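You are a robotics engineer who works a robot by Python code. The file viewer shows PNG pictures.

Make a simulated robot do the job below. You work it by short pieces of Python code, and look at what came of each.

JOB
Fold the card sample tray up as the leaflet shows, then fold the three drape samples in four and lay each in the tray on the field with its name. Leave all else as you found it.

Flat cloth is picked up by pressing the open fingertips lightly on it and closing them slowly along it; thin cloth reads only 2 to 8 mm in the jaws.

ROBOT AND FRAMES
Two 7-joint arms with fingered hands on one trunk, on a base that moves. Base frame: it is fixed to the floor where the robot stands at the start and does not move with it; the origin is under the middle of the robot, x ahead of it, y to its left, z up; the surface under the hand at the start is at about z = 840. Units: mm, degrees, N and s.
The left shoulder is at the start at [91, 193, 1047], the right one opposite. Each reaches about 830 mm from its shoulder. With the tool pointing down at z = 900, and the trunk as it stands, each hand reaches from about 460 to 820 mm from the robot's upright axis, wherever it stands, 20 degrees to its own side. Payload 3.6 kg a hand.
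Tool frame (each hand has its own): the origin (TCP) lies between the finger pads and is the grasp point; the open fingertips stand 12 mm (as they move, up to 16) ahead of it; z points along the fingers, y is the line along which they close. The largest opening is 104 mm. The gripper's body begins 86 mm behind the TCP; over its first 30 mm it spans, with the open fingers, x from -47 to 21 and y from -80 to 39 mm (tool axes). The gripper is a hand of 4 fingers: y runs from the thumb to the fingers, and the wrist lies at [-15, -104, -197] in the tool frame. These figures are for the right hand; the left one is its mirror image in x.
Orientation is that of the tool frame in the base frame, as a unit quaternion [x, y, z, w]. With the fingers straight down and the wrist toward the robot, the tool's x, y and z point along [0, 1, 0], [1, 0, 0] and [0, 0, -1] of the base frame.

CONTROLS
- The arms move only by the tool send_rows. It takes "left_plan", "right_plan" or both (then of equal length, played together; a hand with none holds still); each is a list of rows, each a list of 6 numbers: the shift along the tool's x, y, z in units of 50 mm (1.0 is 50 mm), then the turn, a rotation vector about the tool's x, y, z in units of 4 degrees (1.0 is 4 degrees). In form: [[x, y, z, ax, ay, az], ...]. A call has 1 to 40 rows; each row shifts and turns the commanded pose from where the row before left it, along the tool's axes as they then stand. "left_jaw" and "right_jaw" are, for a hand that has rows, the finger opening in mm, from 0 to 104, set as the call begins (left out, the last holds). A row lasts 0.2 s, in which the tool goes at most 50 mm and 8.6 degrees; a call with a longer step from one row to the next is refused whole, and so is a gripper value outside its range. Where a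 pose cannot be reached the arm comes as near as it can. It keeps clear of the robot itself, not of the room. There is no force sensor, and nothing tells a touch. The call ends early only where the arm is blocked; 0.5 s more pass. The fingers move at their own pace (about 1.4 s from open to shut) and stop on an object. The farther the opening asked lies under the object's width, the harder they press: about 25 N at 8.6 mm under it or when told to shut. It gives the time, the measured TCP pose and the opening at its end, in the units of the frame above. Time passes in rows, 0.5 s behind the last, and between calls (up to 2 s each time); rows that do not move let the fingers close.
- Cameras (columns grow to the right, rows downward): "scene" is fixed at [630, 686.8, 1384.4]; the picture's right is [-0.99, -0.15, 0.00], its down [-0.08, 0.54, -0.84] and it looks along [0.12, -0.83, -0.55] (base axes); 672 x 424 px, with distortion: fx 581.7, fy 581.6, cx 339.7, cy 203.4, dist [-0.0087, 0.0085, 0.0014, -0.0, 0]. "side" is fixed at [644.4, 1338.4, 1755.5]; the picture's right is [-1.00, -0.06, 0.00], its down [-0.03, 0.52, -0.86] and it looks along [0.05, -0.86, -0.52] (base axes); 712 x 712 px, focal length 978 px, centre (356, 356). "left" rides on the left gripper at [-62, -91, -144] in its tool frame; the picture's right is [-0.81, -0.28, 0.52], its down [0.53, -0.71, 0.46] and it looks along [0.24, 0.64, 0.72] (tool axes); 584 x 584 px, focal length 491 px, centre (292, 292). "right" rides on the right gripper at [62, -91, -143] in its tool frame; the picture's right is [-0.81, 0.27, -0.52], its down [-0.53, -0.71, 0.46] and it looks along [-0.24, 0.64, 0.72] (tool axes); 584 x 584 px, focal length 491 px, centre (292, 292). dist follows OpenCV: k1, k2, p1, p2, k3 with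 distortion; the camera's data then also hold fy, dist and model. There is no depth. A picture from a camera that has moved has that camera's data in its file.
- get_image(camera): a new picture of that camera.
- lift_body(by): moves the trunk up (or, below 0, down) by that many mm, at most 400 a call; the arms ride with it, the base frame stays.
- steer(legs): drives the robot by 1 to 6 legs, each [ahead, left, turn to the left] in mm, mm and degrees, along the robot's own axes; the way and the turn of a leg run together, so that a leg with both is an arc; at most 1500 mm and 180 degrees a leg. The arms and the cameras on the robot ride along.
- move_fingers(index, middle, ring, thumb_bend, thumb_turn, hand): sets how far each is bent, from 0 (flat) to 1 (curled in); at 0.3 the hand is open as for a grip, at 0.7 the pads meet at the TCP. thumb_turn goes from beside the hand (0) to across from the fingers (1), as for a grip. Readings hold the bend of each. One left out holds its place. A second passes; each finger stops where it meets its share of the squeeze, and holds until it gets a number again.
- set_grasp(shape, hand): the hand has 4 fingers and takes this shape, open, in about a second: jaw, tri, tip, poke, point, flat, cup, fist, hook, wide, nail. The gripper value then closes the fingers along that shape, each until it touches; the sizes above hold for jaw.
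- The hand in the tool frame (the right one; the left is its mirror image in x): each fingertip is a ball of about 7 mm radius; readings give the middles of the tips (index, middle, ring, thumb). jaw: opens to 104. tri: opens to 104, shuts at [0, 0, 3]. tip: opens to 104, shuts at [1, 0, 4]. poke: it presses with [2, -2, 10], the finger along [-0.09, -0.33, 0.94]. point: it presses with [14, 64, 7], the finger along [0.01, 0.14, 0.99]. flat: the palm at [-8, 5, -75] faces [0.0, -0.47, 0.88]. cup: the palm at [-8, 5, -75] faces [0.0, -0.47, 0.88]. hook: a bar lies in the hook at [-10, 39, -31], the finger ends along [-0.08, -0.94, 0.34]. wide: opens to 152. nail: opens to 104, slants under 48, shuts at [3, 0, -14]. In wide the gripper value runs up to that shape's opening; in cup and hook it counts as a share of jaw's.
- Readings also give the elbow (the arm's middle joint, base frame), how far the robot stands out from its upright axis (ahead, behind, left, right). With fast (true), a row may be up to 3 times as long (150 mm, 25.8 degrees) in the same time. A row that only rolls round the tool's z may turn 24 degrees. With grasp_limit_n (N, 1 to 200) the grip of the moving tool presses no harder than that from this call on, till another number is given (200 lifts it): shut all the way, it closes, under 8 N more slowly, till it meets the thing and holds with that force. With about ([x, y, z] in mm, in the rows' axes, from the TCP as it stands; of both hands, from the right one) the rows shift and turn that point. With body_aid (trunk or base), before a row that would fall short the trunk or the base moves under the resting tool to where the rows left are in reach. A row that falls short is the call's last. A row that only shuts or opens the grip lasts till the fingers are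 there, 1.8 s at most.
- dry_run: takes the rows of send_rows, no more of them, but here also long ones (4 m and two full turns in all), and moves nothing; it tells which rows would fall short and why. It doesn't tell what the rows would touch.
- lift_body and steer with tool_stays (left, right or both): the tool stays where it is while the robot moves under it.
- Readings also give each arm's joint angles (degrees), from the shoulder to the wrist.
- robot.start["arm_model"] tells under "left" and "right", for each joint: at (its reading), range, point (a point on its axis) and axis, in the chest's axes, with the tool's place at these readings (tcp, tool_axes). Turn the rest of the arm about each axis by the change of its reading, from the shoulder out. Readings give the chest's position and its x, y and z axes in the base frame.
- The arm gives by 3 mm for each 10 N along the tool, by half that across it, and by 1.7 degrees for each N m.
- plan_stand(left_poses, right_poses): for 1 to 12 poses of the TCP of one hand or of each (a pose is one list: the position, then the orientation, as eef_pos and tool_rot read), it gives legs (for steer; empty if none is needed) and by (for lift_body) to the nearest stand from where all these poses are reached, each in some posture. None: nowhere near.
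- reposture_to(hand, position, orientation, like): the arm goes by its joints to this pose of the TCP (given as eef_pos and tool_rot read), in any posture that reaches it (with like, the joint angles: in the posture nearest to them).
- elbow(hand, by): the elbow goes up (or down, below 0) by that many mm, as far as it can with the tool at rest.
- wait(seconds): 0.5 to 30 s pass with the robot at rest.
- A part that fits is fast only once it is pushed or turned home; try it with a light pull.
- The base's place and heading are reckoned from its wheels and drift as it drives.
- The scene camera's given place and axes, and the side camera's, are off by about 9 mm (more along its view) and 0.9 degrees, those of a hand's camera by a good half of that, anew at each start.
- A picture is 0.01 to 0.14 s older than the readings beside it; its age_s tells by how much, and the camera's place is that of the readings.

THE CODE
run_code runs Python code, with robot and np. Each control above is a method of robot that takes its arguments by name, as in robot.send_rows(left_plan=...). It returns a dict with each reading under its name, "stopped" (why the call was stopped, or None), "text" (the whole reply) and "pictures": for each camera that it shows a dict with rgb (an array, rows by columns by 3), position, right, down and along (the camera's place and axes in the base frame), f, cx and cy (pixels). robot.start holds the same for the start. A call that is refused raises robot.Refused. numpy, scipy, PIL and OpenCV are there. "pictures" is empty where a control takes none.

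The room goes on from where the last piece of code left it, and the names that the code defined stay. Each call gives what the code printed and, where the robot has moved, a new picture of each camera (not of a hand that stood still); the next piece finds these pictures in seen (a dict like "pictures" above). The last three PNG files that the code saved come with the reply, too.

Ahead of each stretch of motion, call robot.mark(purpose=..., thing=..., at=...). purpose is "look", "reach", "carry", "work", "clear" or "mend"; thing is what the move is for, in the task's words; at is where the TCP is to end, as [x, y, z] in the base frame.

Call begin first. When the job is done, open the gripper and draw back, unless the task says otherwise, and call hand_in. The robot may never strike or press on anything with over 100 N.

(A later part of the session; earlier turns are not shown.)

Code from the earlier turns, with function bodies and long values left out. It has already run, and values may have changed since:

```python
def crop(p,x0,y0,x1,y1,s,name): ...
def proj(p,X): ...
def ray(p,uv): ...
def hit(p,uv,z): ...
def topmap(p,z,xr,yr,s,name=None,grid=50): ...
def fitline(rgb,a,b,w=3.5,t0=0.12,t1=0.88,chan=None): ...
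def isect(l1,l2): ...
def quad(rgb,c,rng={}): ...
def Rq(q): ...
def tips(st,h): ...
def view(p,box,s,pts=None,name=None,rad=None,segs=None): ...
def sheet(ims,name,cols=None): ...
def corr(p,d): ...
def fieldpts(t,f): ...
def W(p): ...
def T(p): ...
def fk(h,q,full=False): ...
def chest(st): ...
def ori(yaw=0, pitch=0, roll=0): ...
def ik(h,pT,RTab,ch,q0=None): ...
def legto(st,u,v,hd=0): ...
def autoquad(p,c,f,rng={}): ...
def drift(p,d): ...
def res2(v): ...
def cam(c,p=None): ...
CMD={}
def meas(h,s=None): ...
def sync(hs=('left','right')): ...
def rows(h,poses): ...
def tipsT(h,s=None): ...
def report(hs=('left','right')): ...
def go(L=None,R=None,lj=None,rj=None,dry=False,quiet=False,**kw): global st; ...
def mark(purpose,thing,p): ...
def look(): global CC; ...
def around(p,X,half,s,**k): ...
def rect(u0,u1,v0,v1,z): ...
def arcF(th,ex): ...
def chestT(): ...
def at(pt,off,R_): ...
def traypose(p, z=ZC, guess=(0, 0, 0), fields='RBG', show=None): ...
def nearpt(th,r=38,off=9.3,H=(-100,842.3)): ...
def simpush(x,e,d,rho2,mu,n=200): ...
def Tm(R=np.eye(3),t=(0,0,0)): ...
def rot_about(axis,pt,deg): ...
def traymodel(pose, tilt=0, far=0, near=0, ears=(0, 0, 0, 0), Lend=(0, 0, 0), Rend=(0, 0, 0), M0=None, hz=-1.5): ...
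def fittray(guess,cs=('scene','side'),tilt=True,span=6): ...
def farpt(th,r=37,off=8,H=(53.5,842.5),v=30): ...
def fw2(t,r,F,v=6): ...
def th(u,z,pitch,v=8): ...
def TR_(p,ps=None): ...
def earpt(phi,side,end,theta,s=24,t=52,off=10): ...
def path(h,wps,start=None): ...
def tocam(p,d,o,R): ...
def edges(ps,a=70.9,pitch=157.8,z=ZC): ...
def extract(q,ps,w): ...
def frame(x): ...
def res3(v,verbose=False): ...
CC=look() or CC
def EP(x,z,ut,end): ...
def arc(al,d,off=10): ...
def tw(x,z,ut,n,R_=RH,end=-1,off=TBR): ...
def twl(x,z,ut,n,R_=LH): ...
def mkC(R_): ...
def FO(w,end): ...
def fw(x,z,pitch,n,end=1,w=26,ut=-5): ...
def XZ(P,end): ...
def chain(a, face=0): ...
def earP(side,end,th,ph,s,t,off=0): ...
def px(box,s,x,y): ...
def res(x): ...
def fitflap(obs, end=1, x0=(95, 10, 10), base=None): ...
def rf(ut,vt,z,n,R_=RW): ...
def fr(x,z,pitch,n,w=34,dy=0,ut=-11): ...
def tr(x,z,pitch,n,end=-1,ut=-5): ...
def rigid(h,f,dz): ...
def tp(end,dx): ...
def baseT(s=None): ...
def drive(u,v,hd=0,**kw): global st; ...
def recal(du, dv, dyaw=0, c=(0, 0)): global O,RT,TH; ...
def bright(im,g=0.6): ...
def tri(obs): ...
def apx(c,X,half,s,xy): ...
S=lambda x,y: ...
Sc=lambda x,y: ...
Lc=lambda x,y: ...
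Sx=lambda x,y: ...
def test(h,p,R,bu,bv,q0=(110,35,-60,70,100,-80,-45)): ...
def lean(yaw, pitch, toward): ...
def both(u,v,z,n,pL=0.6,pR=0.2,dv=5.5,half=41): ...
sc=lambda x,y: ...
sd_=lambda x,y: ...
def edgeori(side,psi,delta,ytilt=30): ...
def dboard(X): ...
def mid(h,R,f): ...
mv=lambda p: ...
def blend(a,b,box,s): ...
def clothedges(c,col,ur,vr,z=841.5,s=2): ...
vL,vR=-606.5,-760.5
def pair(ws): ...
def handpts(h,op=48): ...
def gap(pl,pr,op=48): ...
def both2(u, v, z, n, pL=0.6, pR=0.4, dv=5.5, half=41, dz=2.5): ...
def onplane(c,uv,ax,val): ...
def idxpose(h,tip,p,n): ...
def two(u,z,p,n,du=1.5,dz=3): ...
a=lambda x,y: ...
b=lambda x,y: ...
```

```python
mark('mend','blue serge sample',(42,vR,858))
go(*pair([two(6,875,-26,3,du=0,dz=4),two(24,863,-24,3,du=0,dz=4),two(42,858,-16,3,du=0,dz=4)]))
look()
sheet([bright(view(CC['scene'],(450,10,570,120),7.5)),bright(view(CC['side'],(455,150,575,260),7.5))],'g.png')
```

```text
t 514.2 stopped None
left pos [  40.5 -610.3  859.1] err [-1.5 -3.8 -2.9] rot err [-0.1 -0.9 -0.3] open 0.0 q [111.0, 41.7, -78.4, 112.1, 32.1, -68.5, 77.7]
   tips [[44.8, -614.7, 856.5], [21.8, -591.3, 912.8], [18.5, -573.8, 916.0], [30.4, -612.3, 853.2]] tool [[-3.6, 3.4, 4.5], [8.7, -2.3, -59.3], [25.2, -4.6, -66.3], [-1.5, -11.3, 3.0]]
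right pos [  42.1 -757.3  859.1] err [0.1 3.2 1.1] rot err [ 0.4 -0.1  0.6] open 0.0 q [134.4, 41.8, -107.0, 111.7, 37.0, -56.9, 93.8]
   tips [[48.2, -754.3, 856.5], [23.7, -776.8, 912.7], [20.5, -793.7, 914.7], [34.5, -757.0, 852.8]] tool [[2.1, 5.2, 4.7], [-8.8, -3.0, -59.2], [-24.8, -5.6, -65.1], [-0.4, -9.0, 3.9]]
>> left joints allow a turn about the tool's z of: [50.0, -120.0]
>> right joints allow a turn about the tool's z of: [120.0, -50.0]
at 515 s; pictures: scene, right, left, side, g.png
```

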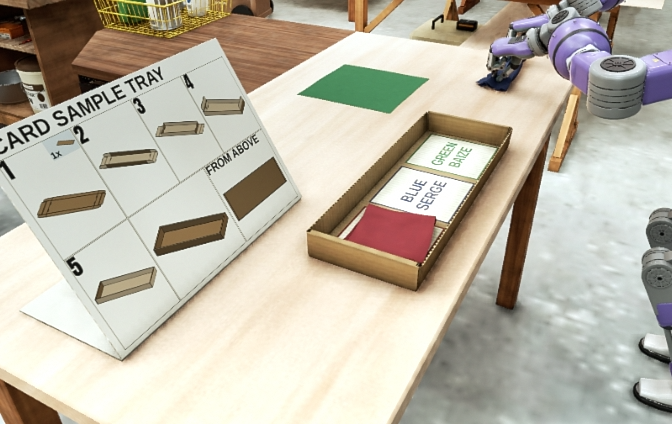

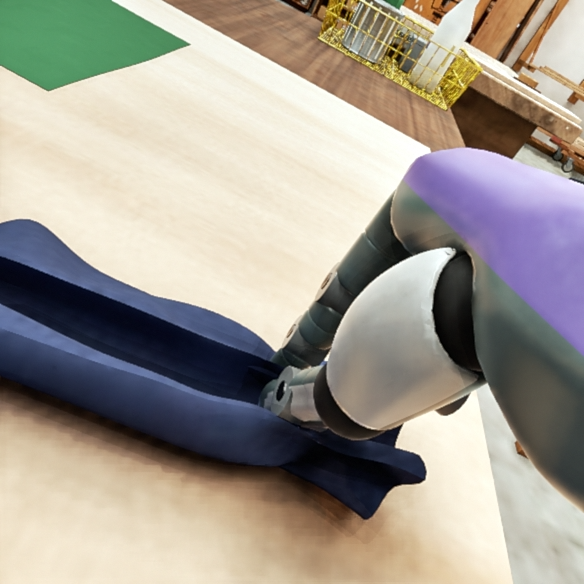

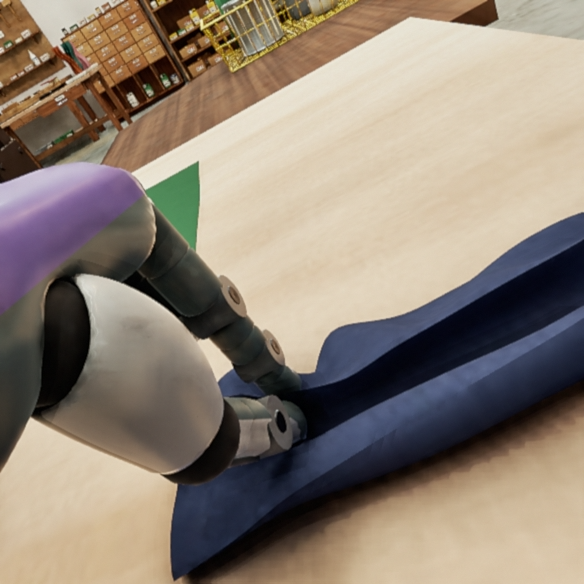

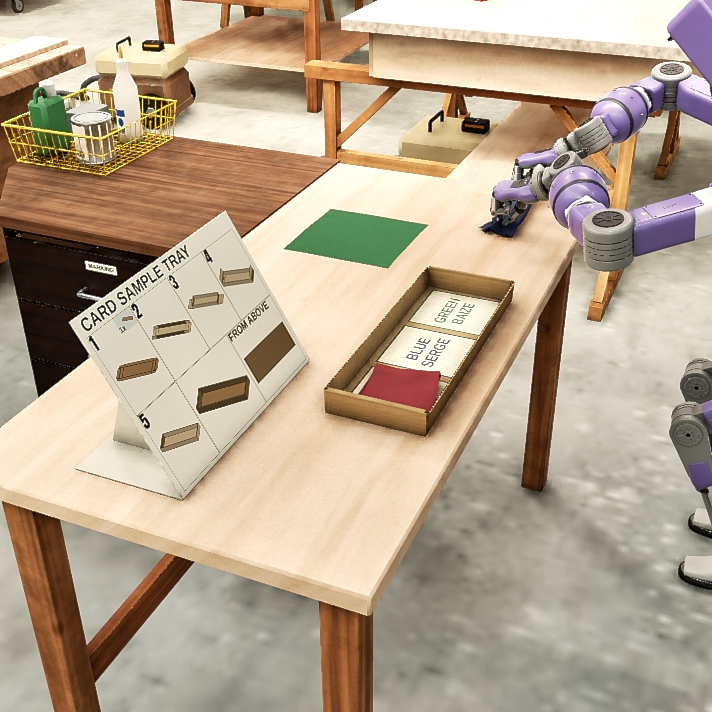

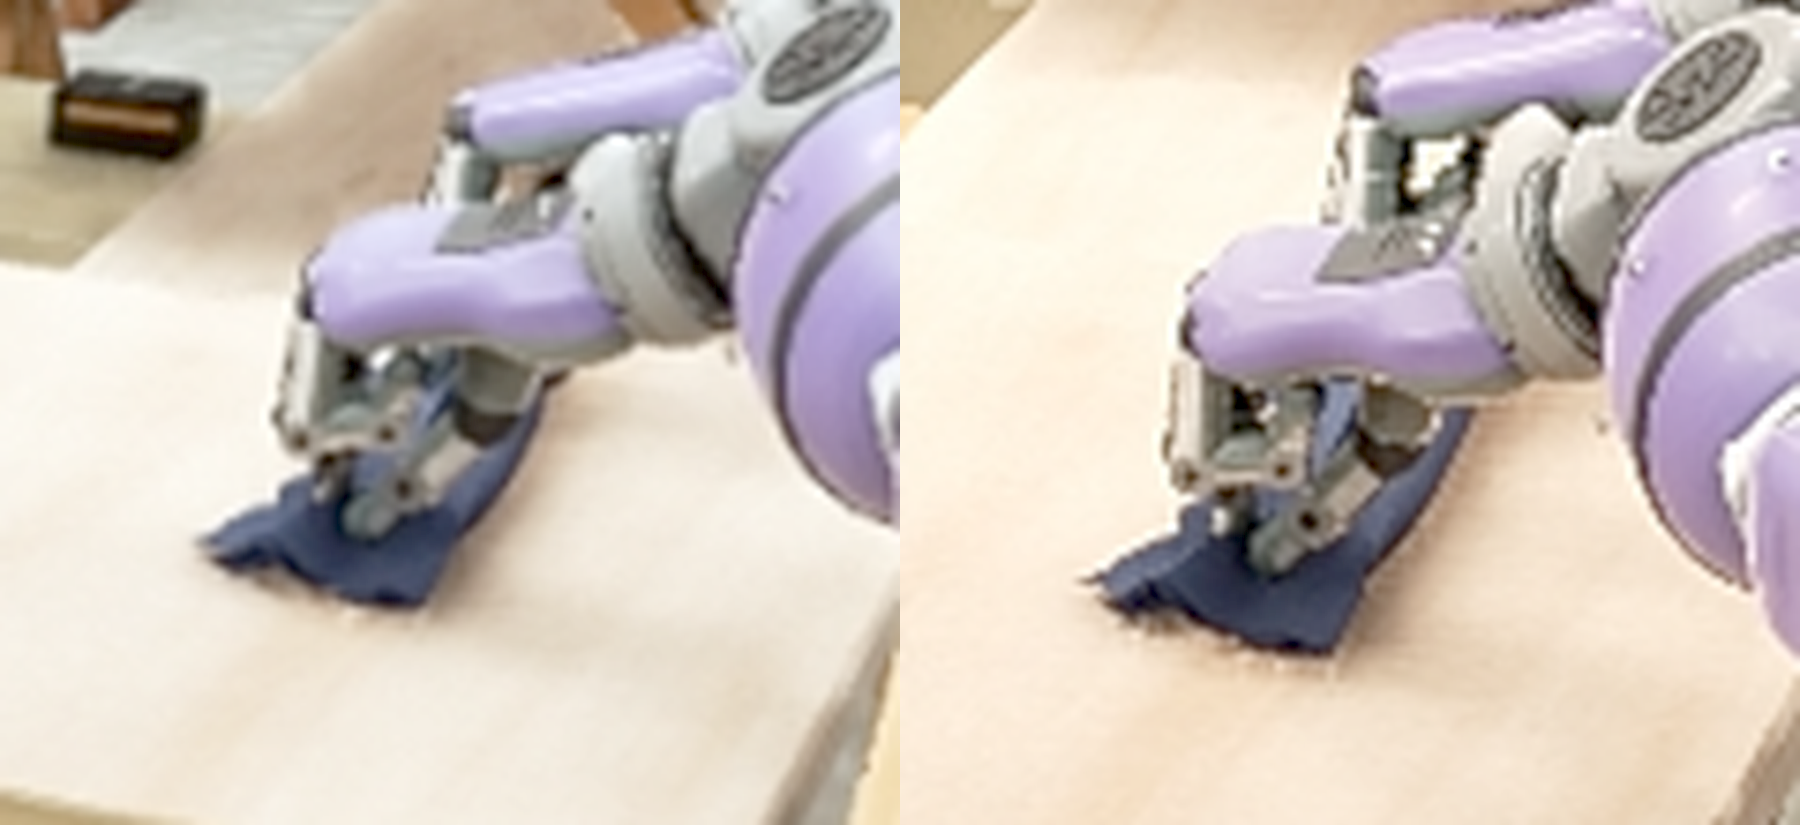

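```python
mark('clear','blue serge sample',(15,vR,915))
go(*pair([two(42,859,-12,2,du=0,dz=4),two(38,875,-6,3,du=0,dz=4),two(5,915,6,4,du=0,dz=4)]),lj=36,rj=36)
look()
sheet([bright(view(CC['scene'],(450,10,570,120),7.5)),bright(view(CC['side'],(455,150,575,260),7.5))],'e.png')
sheet([bright(topmap(CC[c],843,(-80,150),(-860,-500),2.6)) for c in('left','right','scene','side')],'g.png',2)
```

```text
t 516.8 stopped None
left pos [   1.7 -610.4  915.2] err [-3.3 -3.9 -3.8] rot err [-0.3 -0.9 -0.2] open 36.2 q [121.0, 37.5, -71.8, 103.2, 65.2, -83.6, 66.6]
   tips [[26.0, -611.2, 909.3], [1.6, -592.9, 961.0], [-0.3, -576.3, 965.2], [-24.7, -611.1, 914.3]] tool [[0.0, 24.7, 3.8], [9.1, -4.3, -48.0], [24.7, -6.6, -54.9], [-0.2, -26.2, 3.3]]
right pos [   4.9 -759.7  916.2] err [-0.1  0.8  1.2] rot err [0.4 0.2 0.4] open 37.4 q [144.2, 39.1, -102.3, 102.1, 79.4, -64.9, 71.0]
   tips [[29.3, -758.9, 909.7], [6.3, -777.1, 961.2], [3.7, -794.7, 967.0], [-21.2, -759.0, 916.4]] tool [[-0.1, 24.9, 3.9], [-9.1, -3.6, -47.3], [-25.4, -6.9, -55.8], [0.4, -26.0, 2.7]]
>> left joints allow a turn about the tool's z of: [130.0, -120.0]
>> right joints allow a turn about the tool's z of: [120.0, -130.0]
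at 517 s; pictures: scene, right, left, side, e.png, g.png
```

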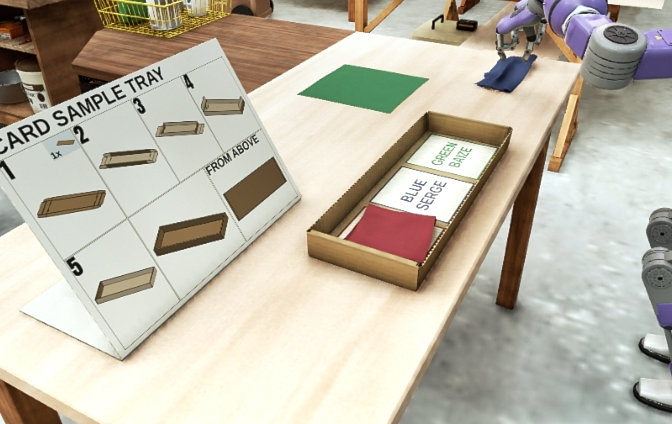

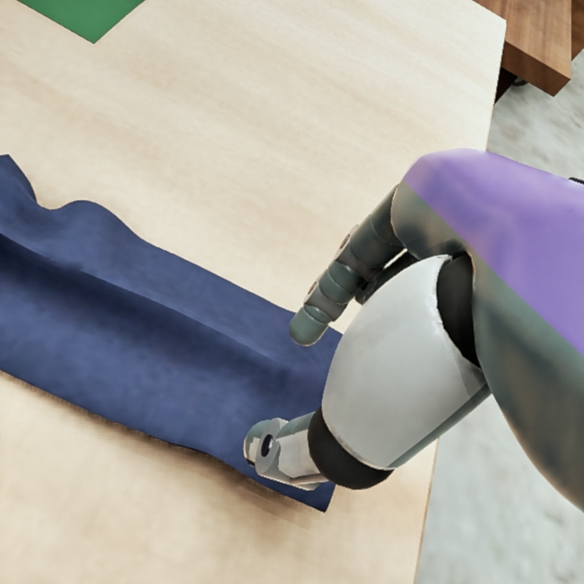

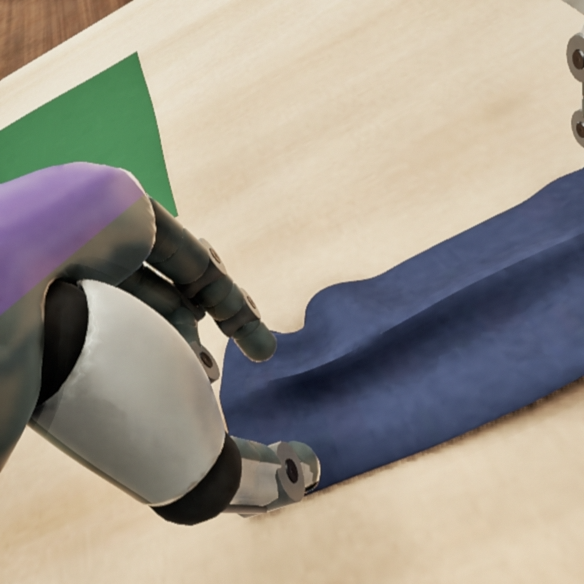

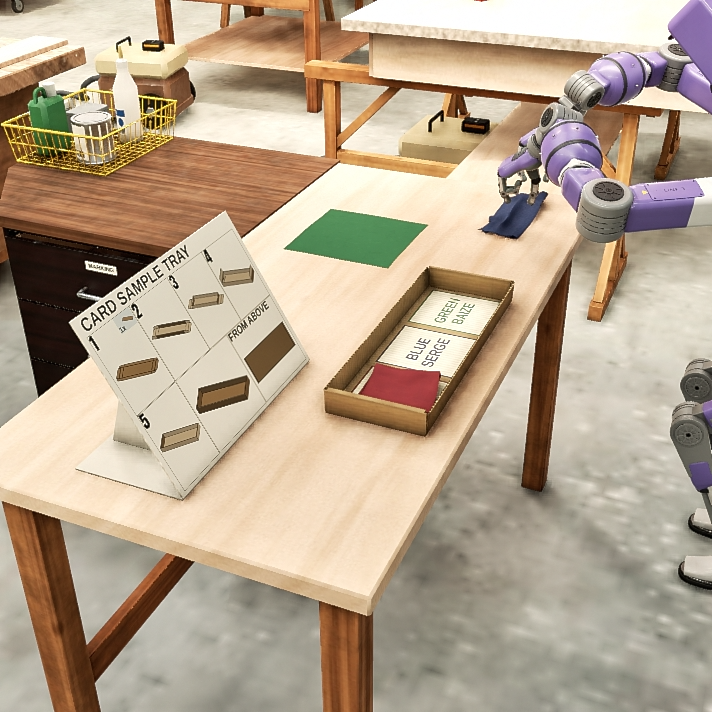

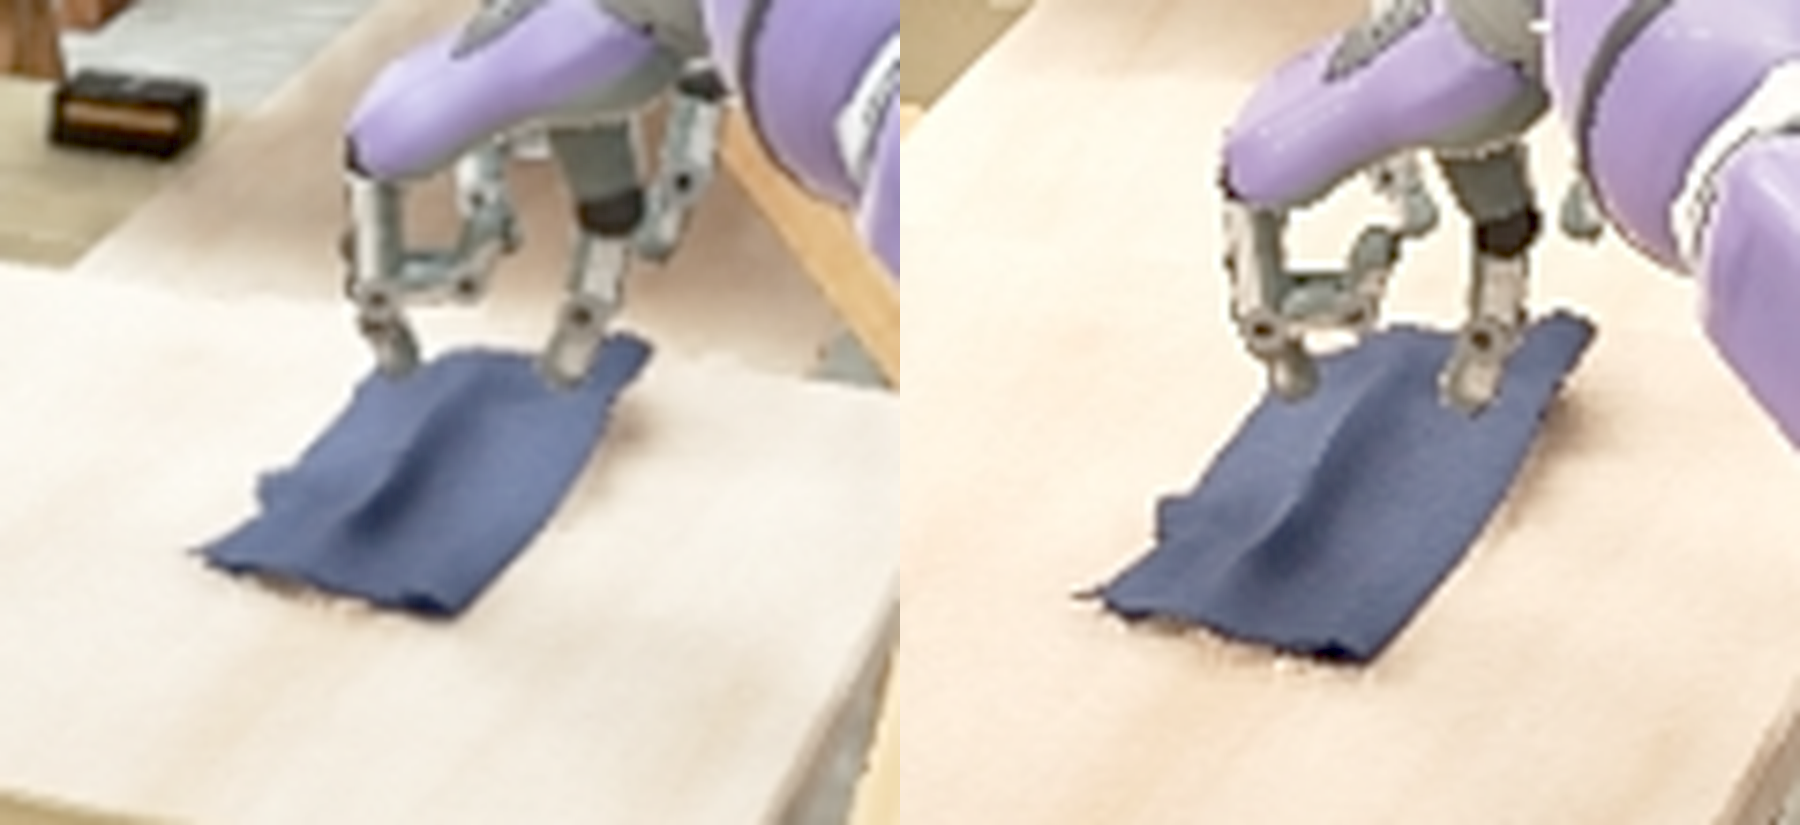

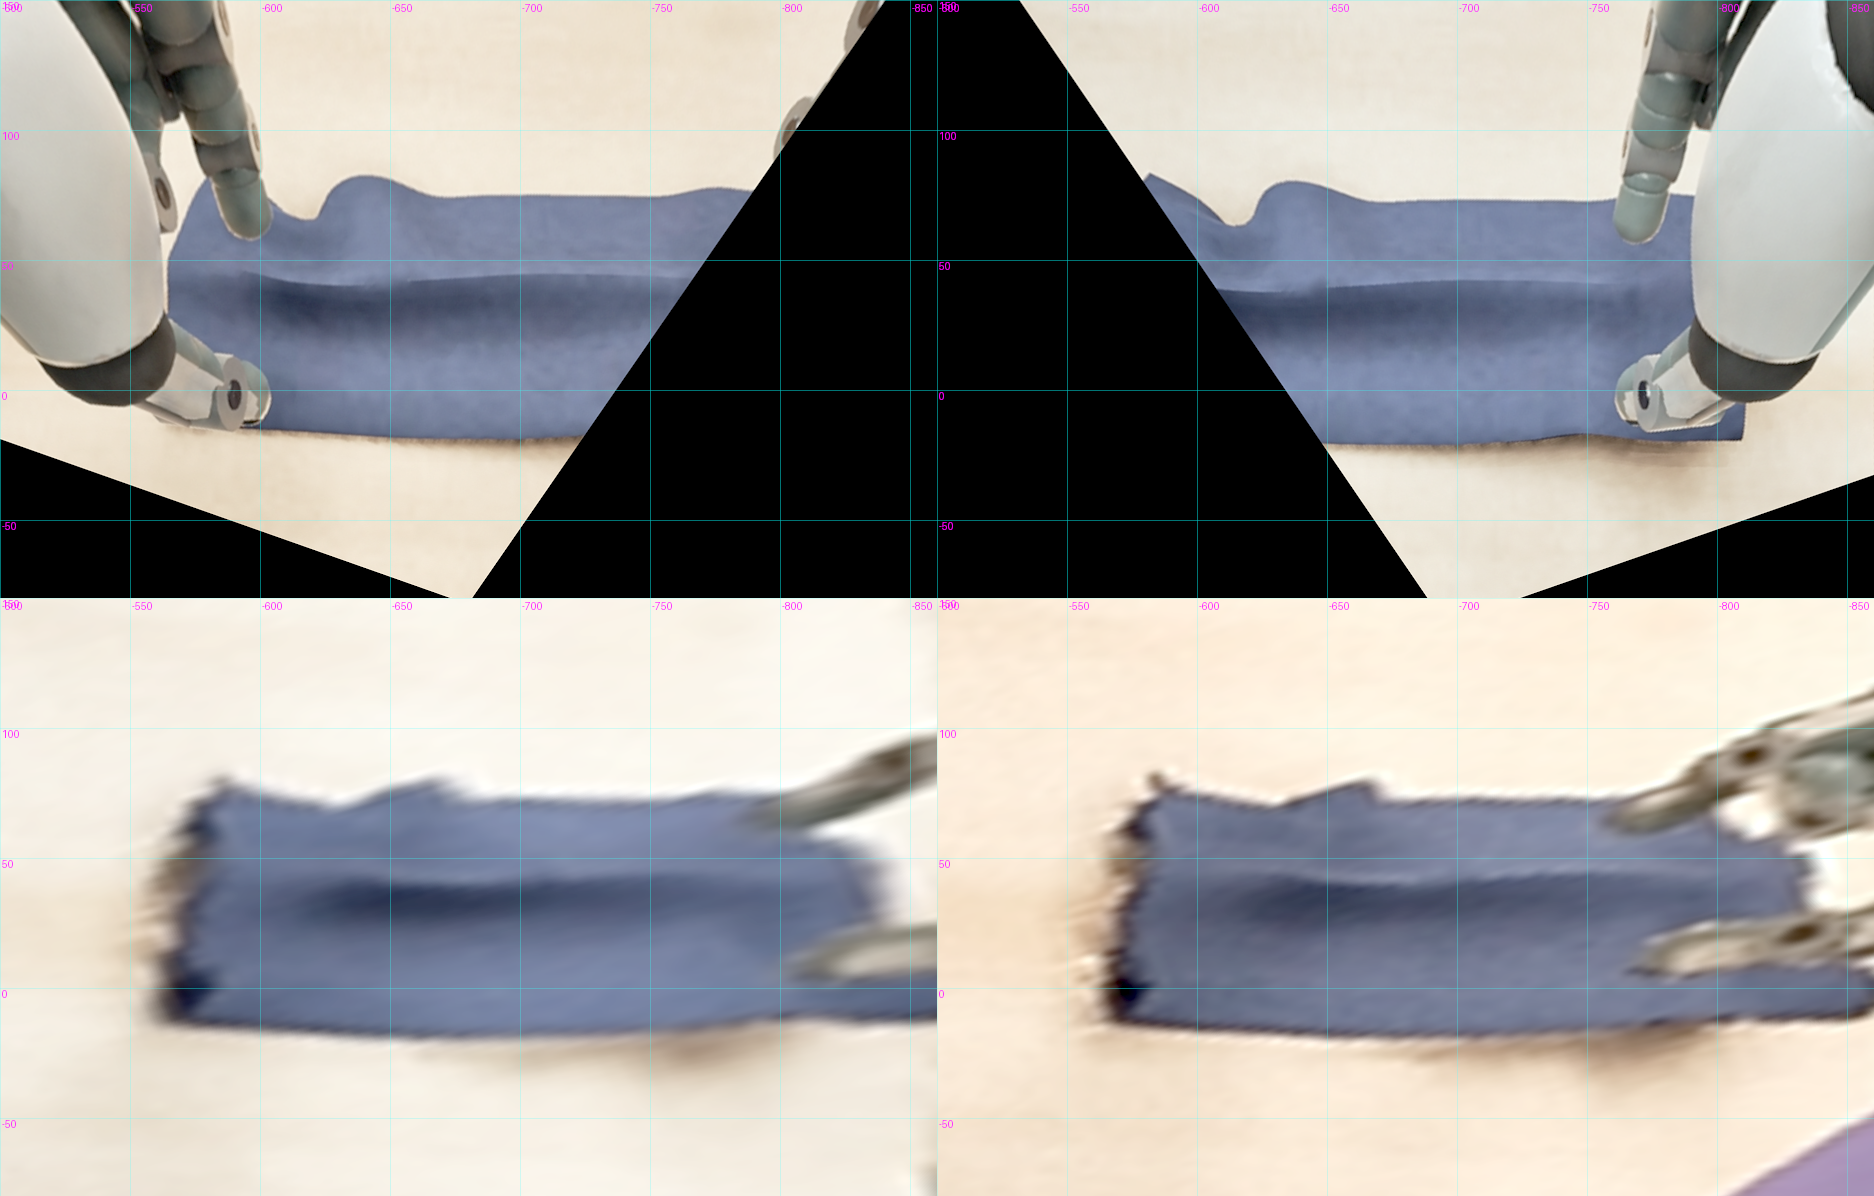

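```python
RLs=ori(-72,-14,0); RRs=ori(72,-14,0)
Lw=[((84,-590,893),RLs,10)]; Rw=[((84,-782,893),RRs,10)]
print([int(gap(a,b,36)) for a,b in zip(path('left',Lw),path('right',Rw))])
r=go(Lw,Rw,dry=True)
if 'every row' in r['text']:
    mark('look','blue serge sample',Rw[-1][0])
    go(Lw,Rw)
look(); V1=dict(CC)
sheet([bright(view(CC[c],(0,0,584,584),1.6),0.5) for c in('left','right')],'e.png')
```

```text
[66, 93, 121, 118, 115, 114, 113, 113, 114, 115]
left rows 10 max step [10.1  7.4]
right rows 10 max step [10.1  7.4]
every row is in reach
left fingertips at the last pose, as now bent (base frame): [[494.0, -791.0, 893.0], [505.0, -751.0, 937.0], [521.0, -747.0, 943.0], [497.0, -742.0, 882.0]]
right fingertips at the last pose, as now bent (base frame): [[449.0, -921.0, 897.0], [431.0, -959.0, 939.0], [441.0, -973.0, 947.0], [418.0, -961.0, 885.0]]
t 519.5 stopped None
left pos [  80.8 -593.5  890.9] err [-3.2 -3.5 -2.1] rot err [-0.3 -0.6 -0.4] open 36.2 q [110.8, 30.9, -58.3, 63.0, 104.7, -68.8, -49.3]
   tips [[88.3, -617.2, 893.4], [84.3, -575.4, 936.4], [97.9, -566.9, 942.6], [73.3, -570.1, 881.2]] tool [[0.0, 24.7, 3.8], [9.1, -4.3, -48.0], [24.7, -6.6, -54.9], [-0.2, -26.2, 3.3]]
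right pos [  82.5 -779.7  893.3] err [-1.5  2.3  0.3] rot err [0.2 0.3 0.8] open 37.4 q [121.0, 34.2, -78.7, 60.7, 122.5, -62.4, -55.0]
   tips [[90.0, -755.7, 895.6], [87.1, -796.8, 938.2], [101.1, -806.6, 945.6], [74.8, -803.0, 884.4]] tool [[-0.1, 24.9, 3.9], [-9.1, -3.6, -47.3], [-25.4, -6.9, -55.8], [0.4, -26.0, 2.7]]
>> left joints allow a turn about the tool's z of: [30.0, -180.0]
>> right joints allow a turn about the tool's z of: [180.0, -30.0]
at 519 s; pictures: scene, right, left, side, e.png
```

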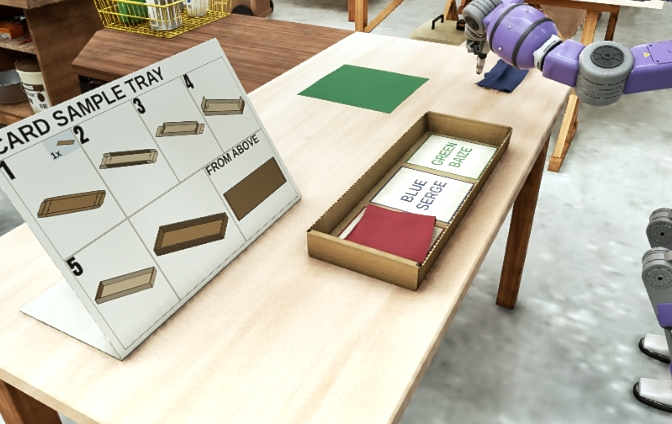

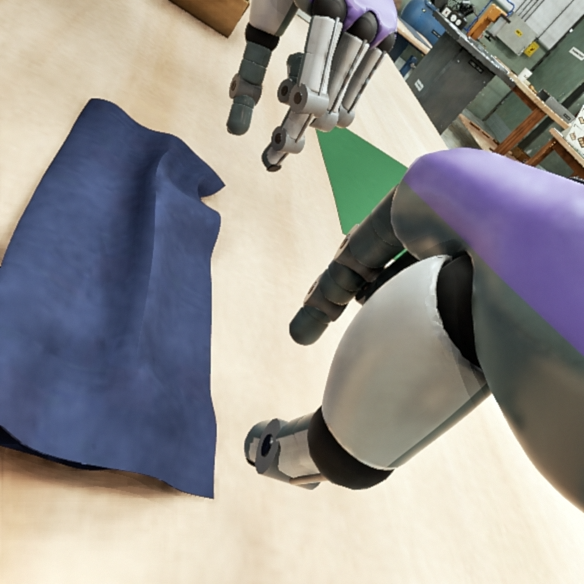

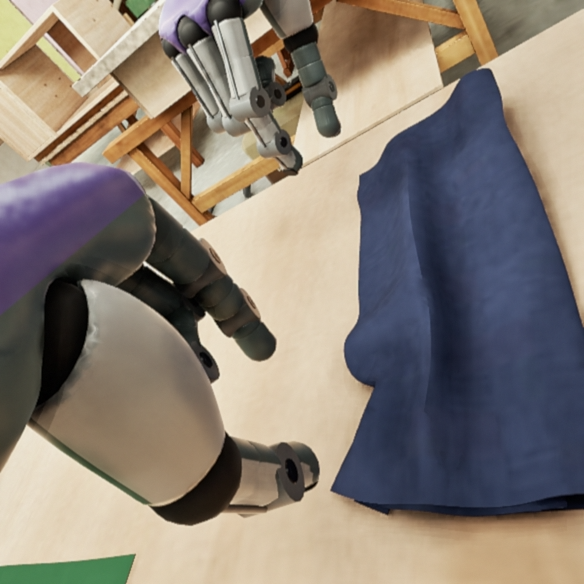

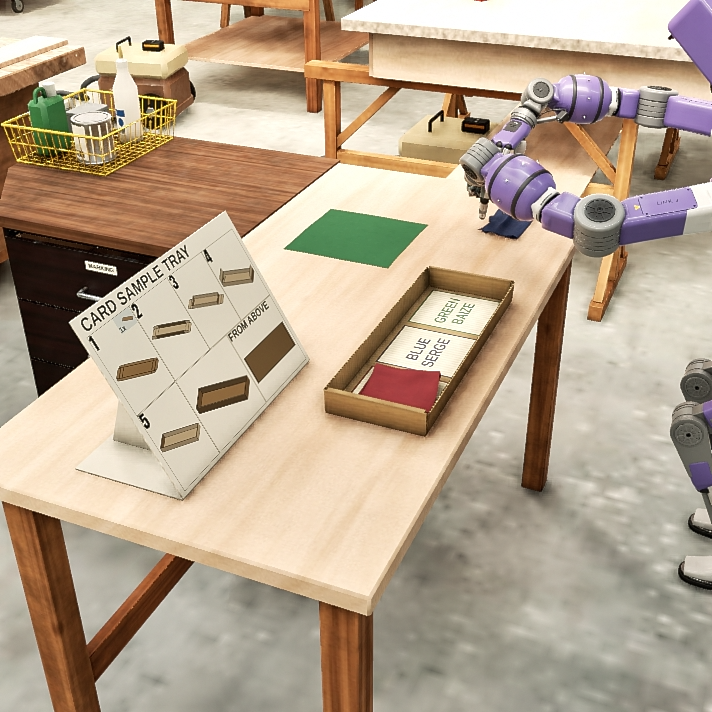

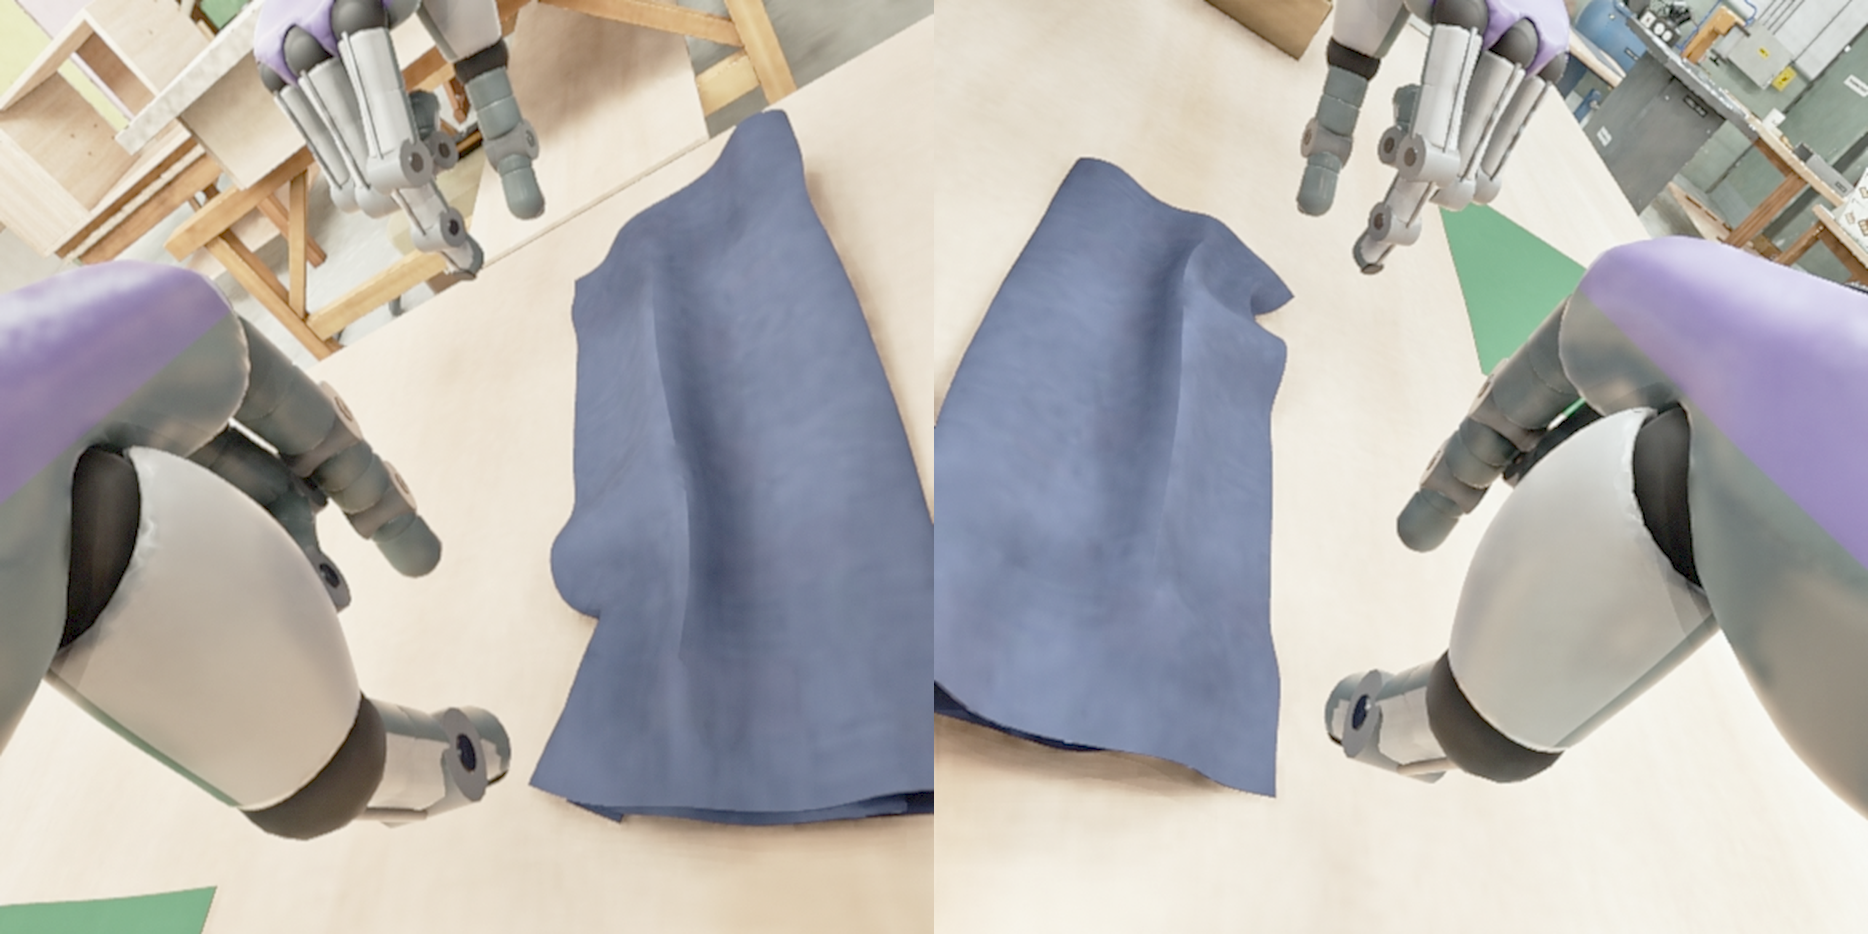

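```python
sheet([bright(view(CC['left'],(320,455,584,535),7),0.4),bright(view(CC['right'],(0,420,264,510),7),0.4)],'e.png',1)
f=lambda x,y:(x/1.6-.5,y/1.6-.5); g=lambda x,y:((x-934)/1.6-.5,y/1.6-.5)
for nm,pa,pb in(('far-left corner',(529,787),(1293,296)),('far-right corner',(575,281),(1276,797)),('pucker top',(552,555),(1285,345)),('ridge L',(685,610),(1190,258)),('ridge mid',(685,470),(1183,330))):
    print(nm,tri([('left',f(*pa)),('right',g(*pb))]))
print(CC['left']['position'],CC['right']['position'])
sheet([bright(topmap(CC[c],843,(-50,120),(-860,-510),2.6),0.5) for c in('left','right')],'g.png',2)
```

```text
far-left corner (array([  87. , -580.9,  839.8]), [1.3, 0.7])
far-right corner (array([  79.4, -804.1,  839.2]), [0.2, 0.4])
pucker top (array([  75.3, -640.1,  853. ]), [0.3, 0.2])
ridge L (array([  36.8, -610.4,  852.2]), [3.9, 2.4])
ridge mid (array([  35.8, -656. ,  851.5]), [2.3, 1.9])
[ -20.93510422 -500.71282078 1001.16340477] [ -11.0828417  -883.00937128 1012.20637787]
at 519 s; pictures: e.png, g.png
```

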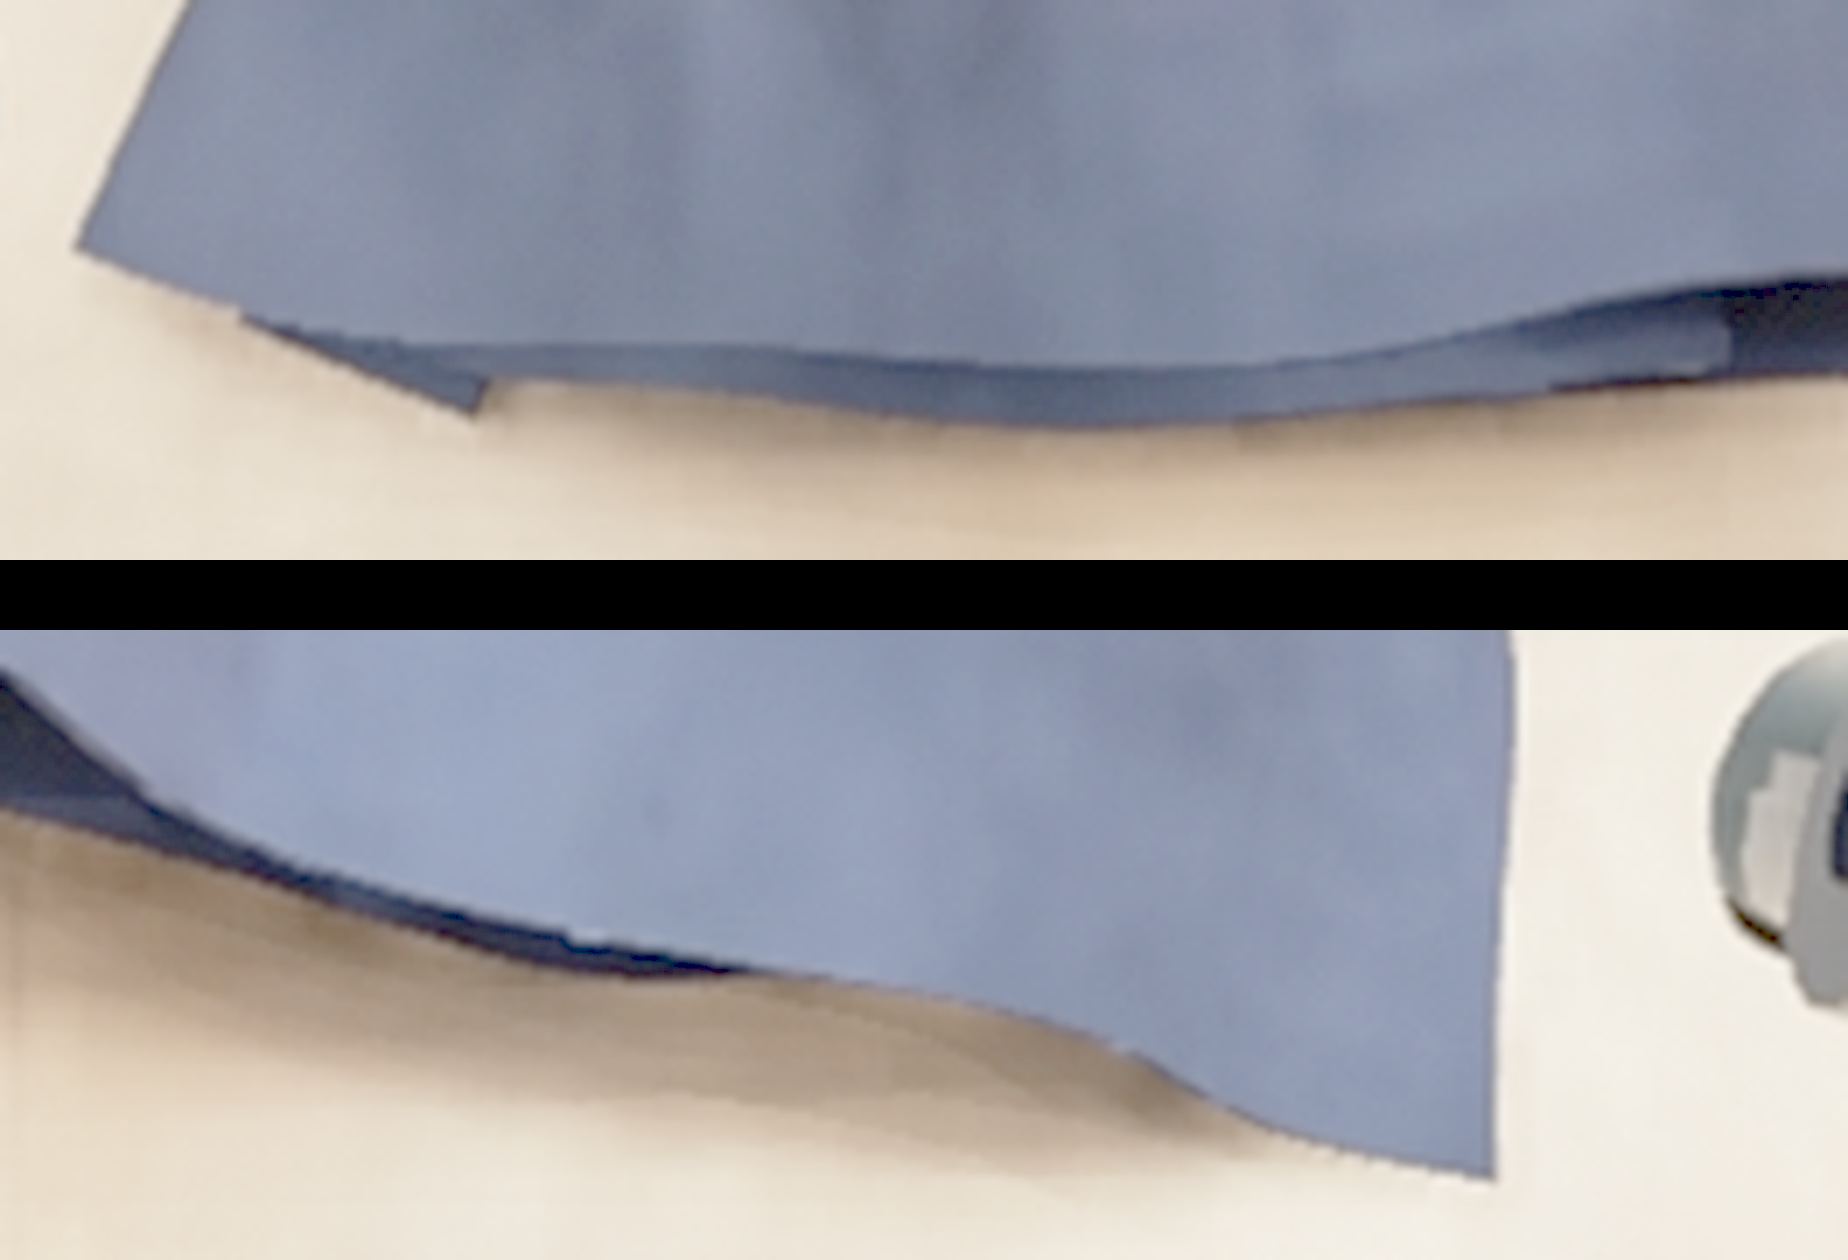

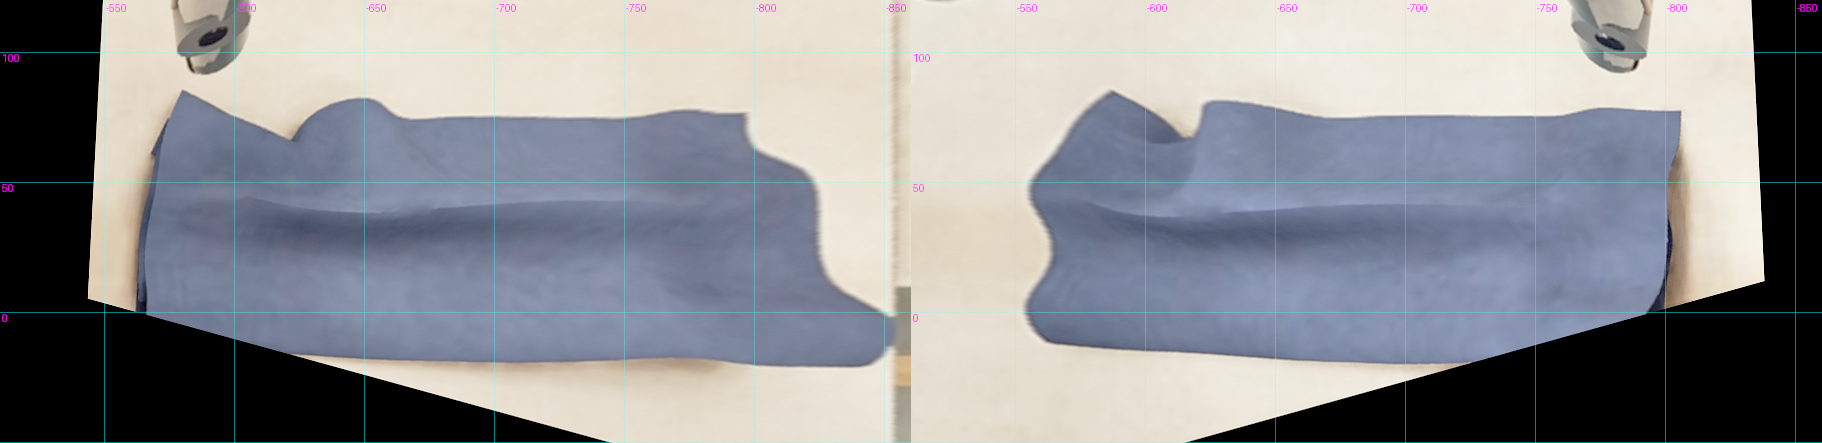

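```python
RRa=ori(0,-26,6)
Rw=[((30,-792,905),mid('right',RRa,0.5),5),((-34,-790,886),RRa,6)]
print([int(gap(CMD['left'],b,36)) for b in path('right',Rw)])
r=go(None,Rw,dry=True)
if 'every row' in r['text']:
    mark('mend','blue serge sample',Rw[-1][0])
    go(None,Rw,rj=30)
look()
sheet([bright(view(CC['left'],(400,0,584,184),5),0.5),bright(view(CC['right'],(60,200,460,584),2.3),0.5)],'e.png')
```

```text
[119, 124, 131, 138, 144, 149, 155, 161, 168, 175, 181]
right rows 11 max step [12.6  7.1]
every row is in reach
right fingertips at the last pose, as now bent (base frame): [[342.0, -917.0, 895.0], [292.0, -915.0, 927.0], [281.0, -929.0, 932.0], [299.0, -902.0, 874.0]]
t 522.2 stopped None
right pos [ -35.7 -787.6  887. ] err [-1.7  2.4  1. ] rot err [0.4 0.  0.5] open 26.7 q [119.2, 53.4, -90.3, 135.2, 20.8, -76.9, 91.1]
   tips [[-13.6, -786.7, 891.6], [-59.4, -802.7, 926.7], [-64.7, -819.3, 931.2], [-54.9, -787.7, 874.3]] tool [[0.1, 21.8, 5.6], [-9.7, -4.0, -47.5], [-25.4, -6.9, -55.8], [-0.3, -22.9, 3.0]]
>> right joints allow a turn about the tool's z of: [80.0, -60.0]
at 522 s; pictures: scene, right, side, e.png
```

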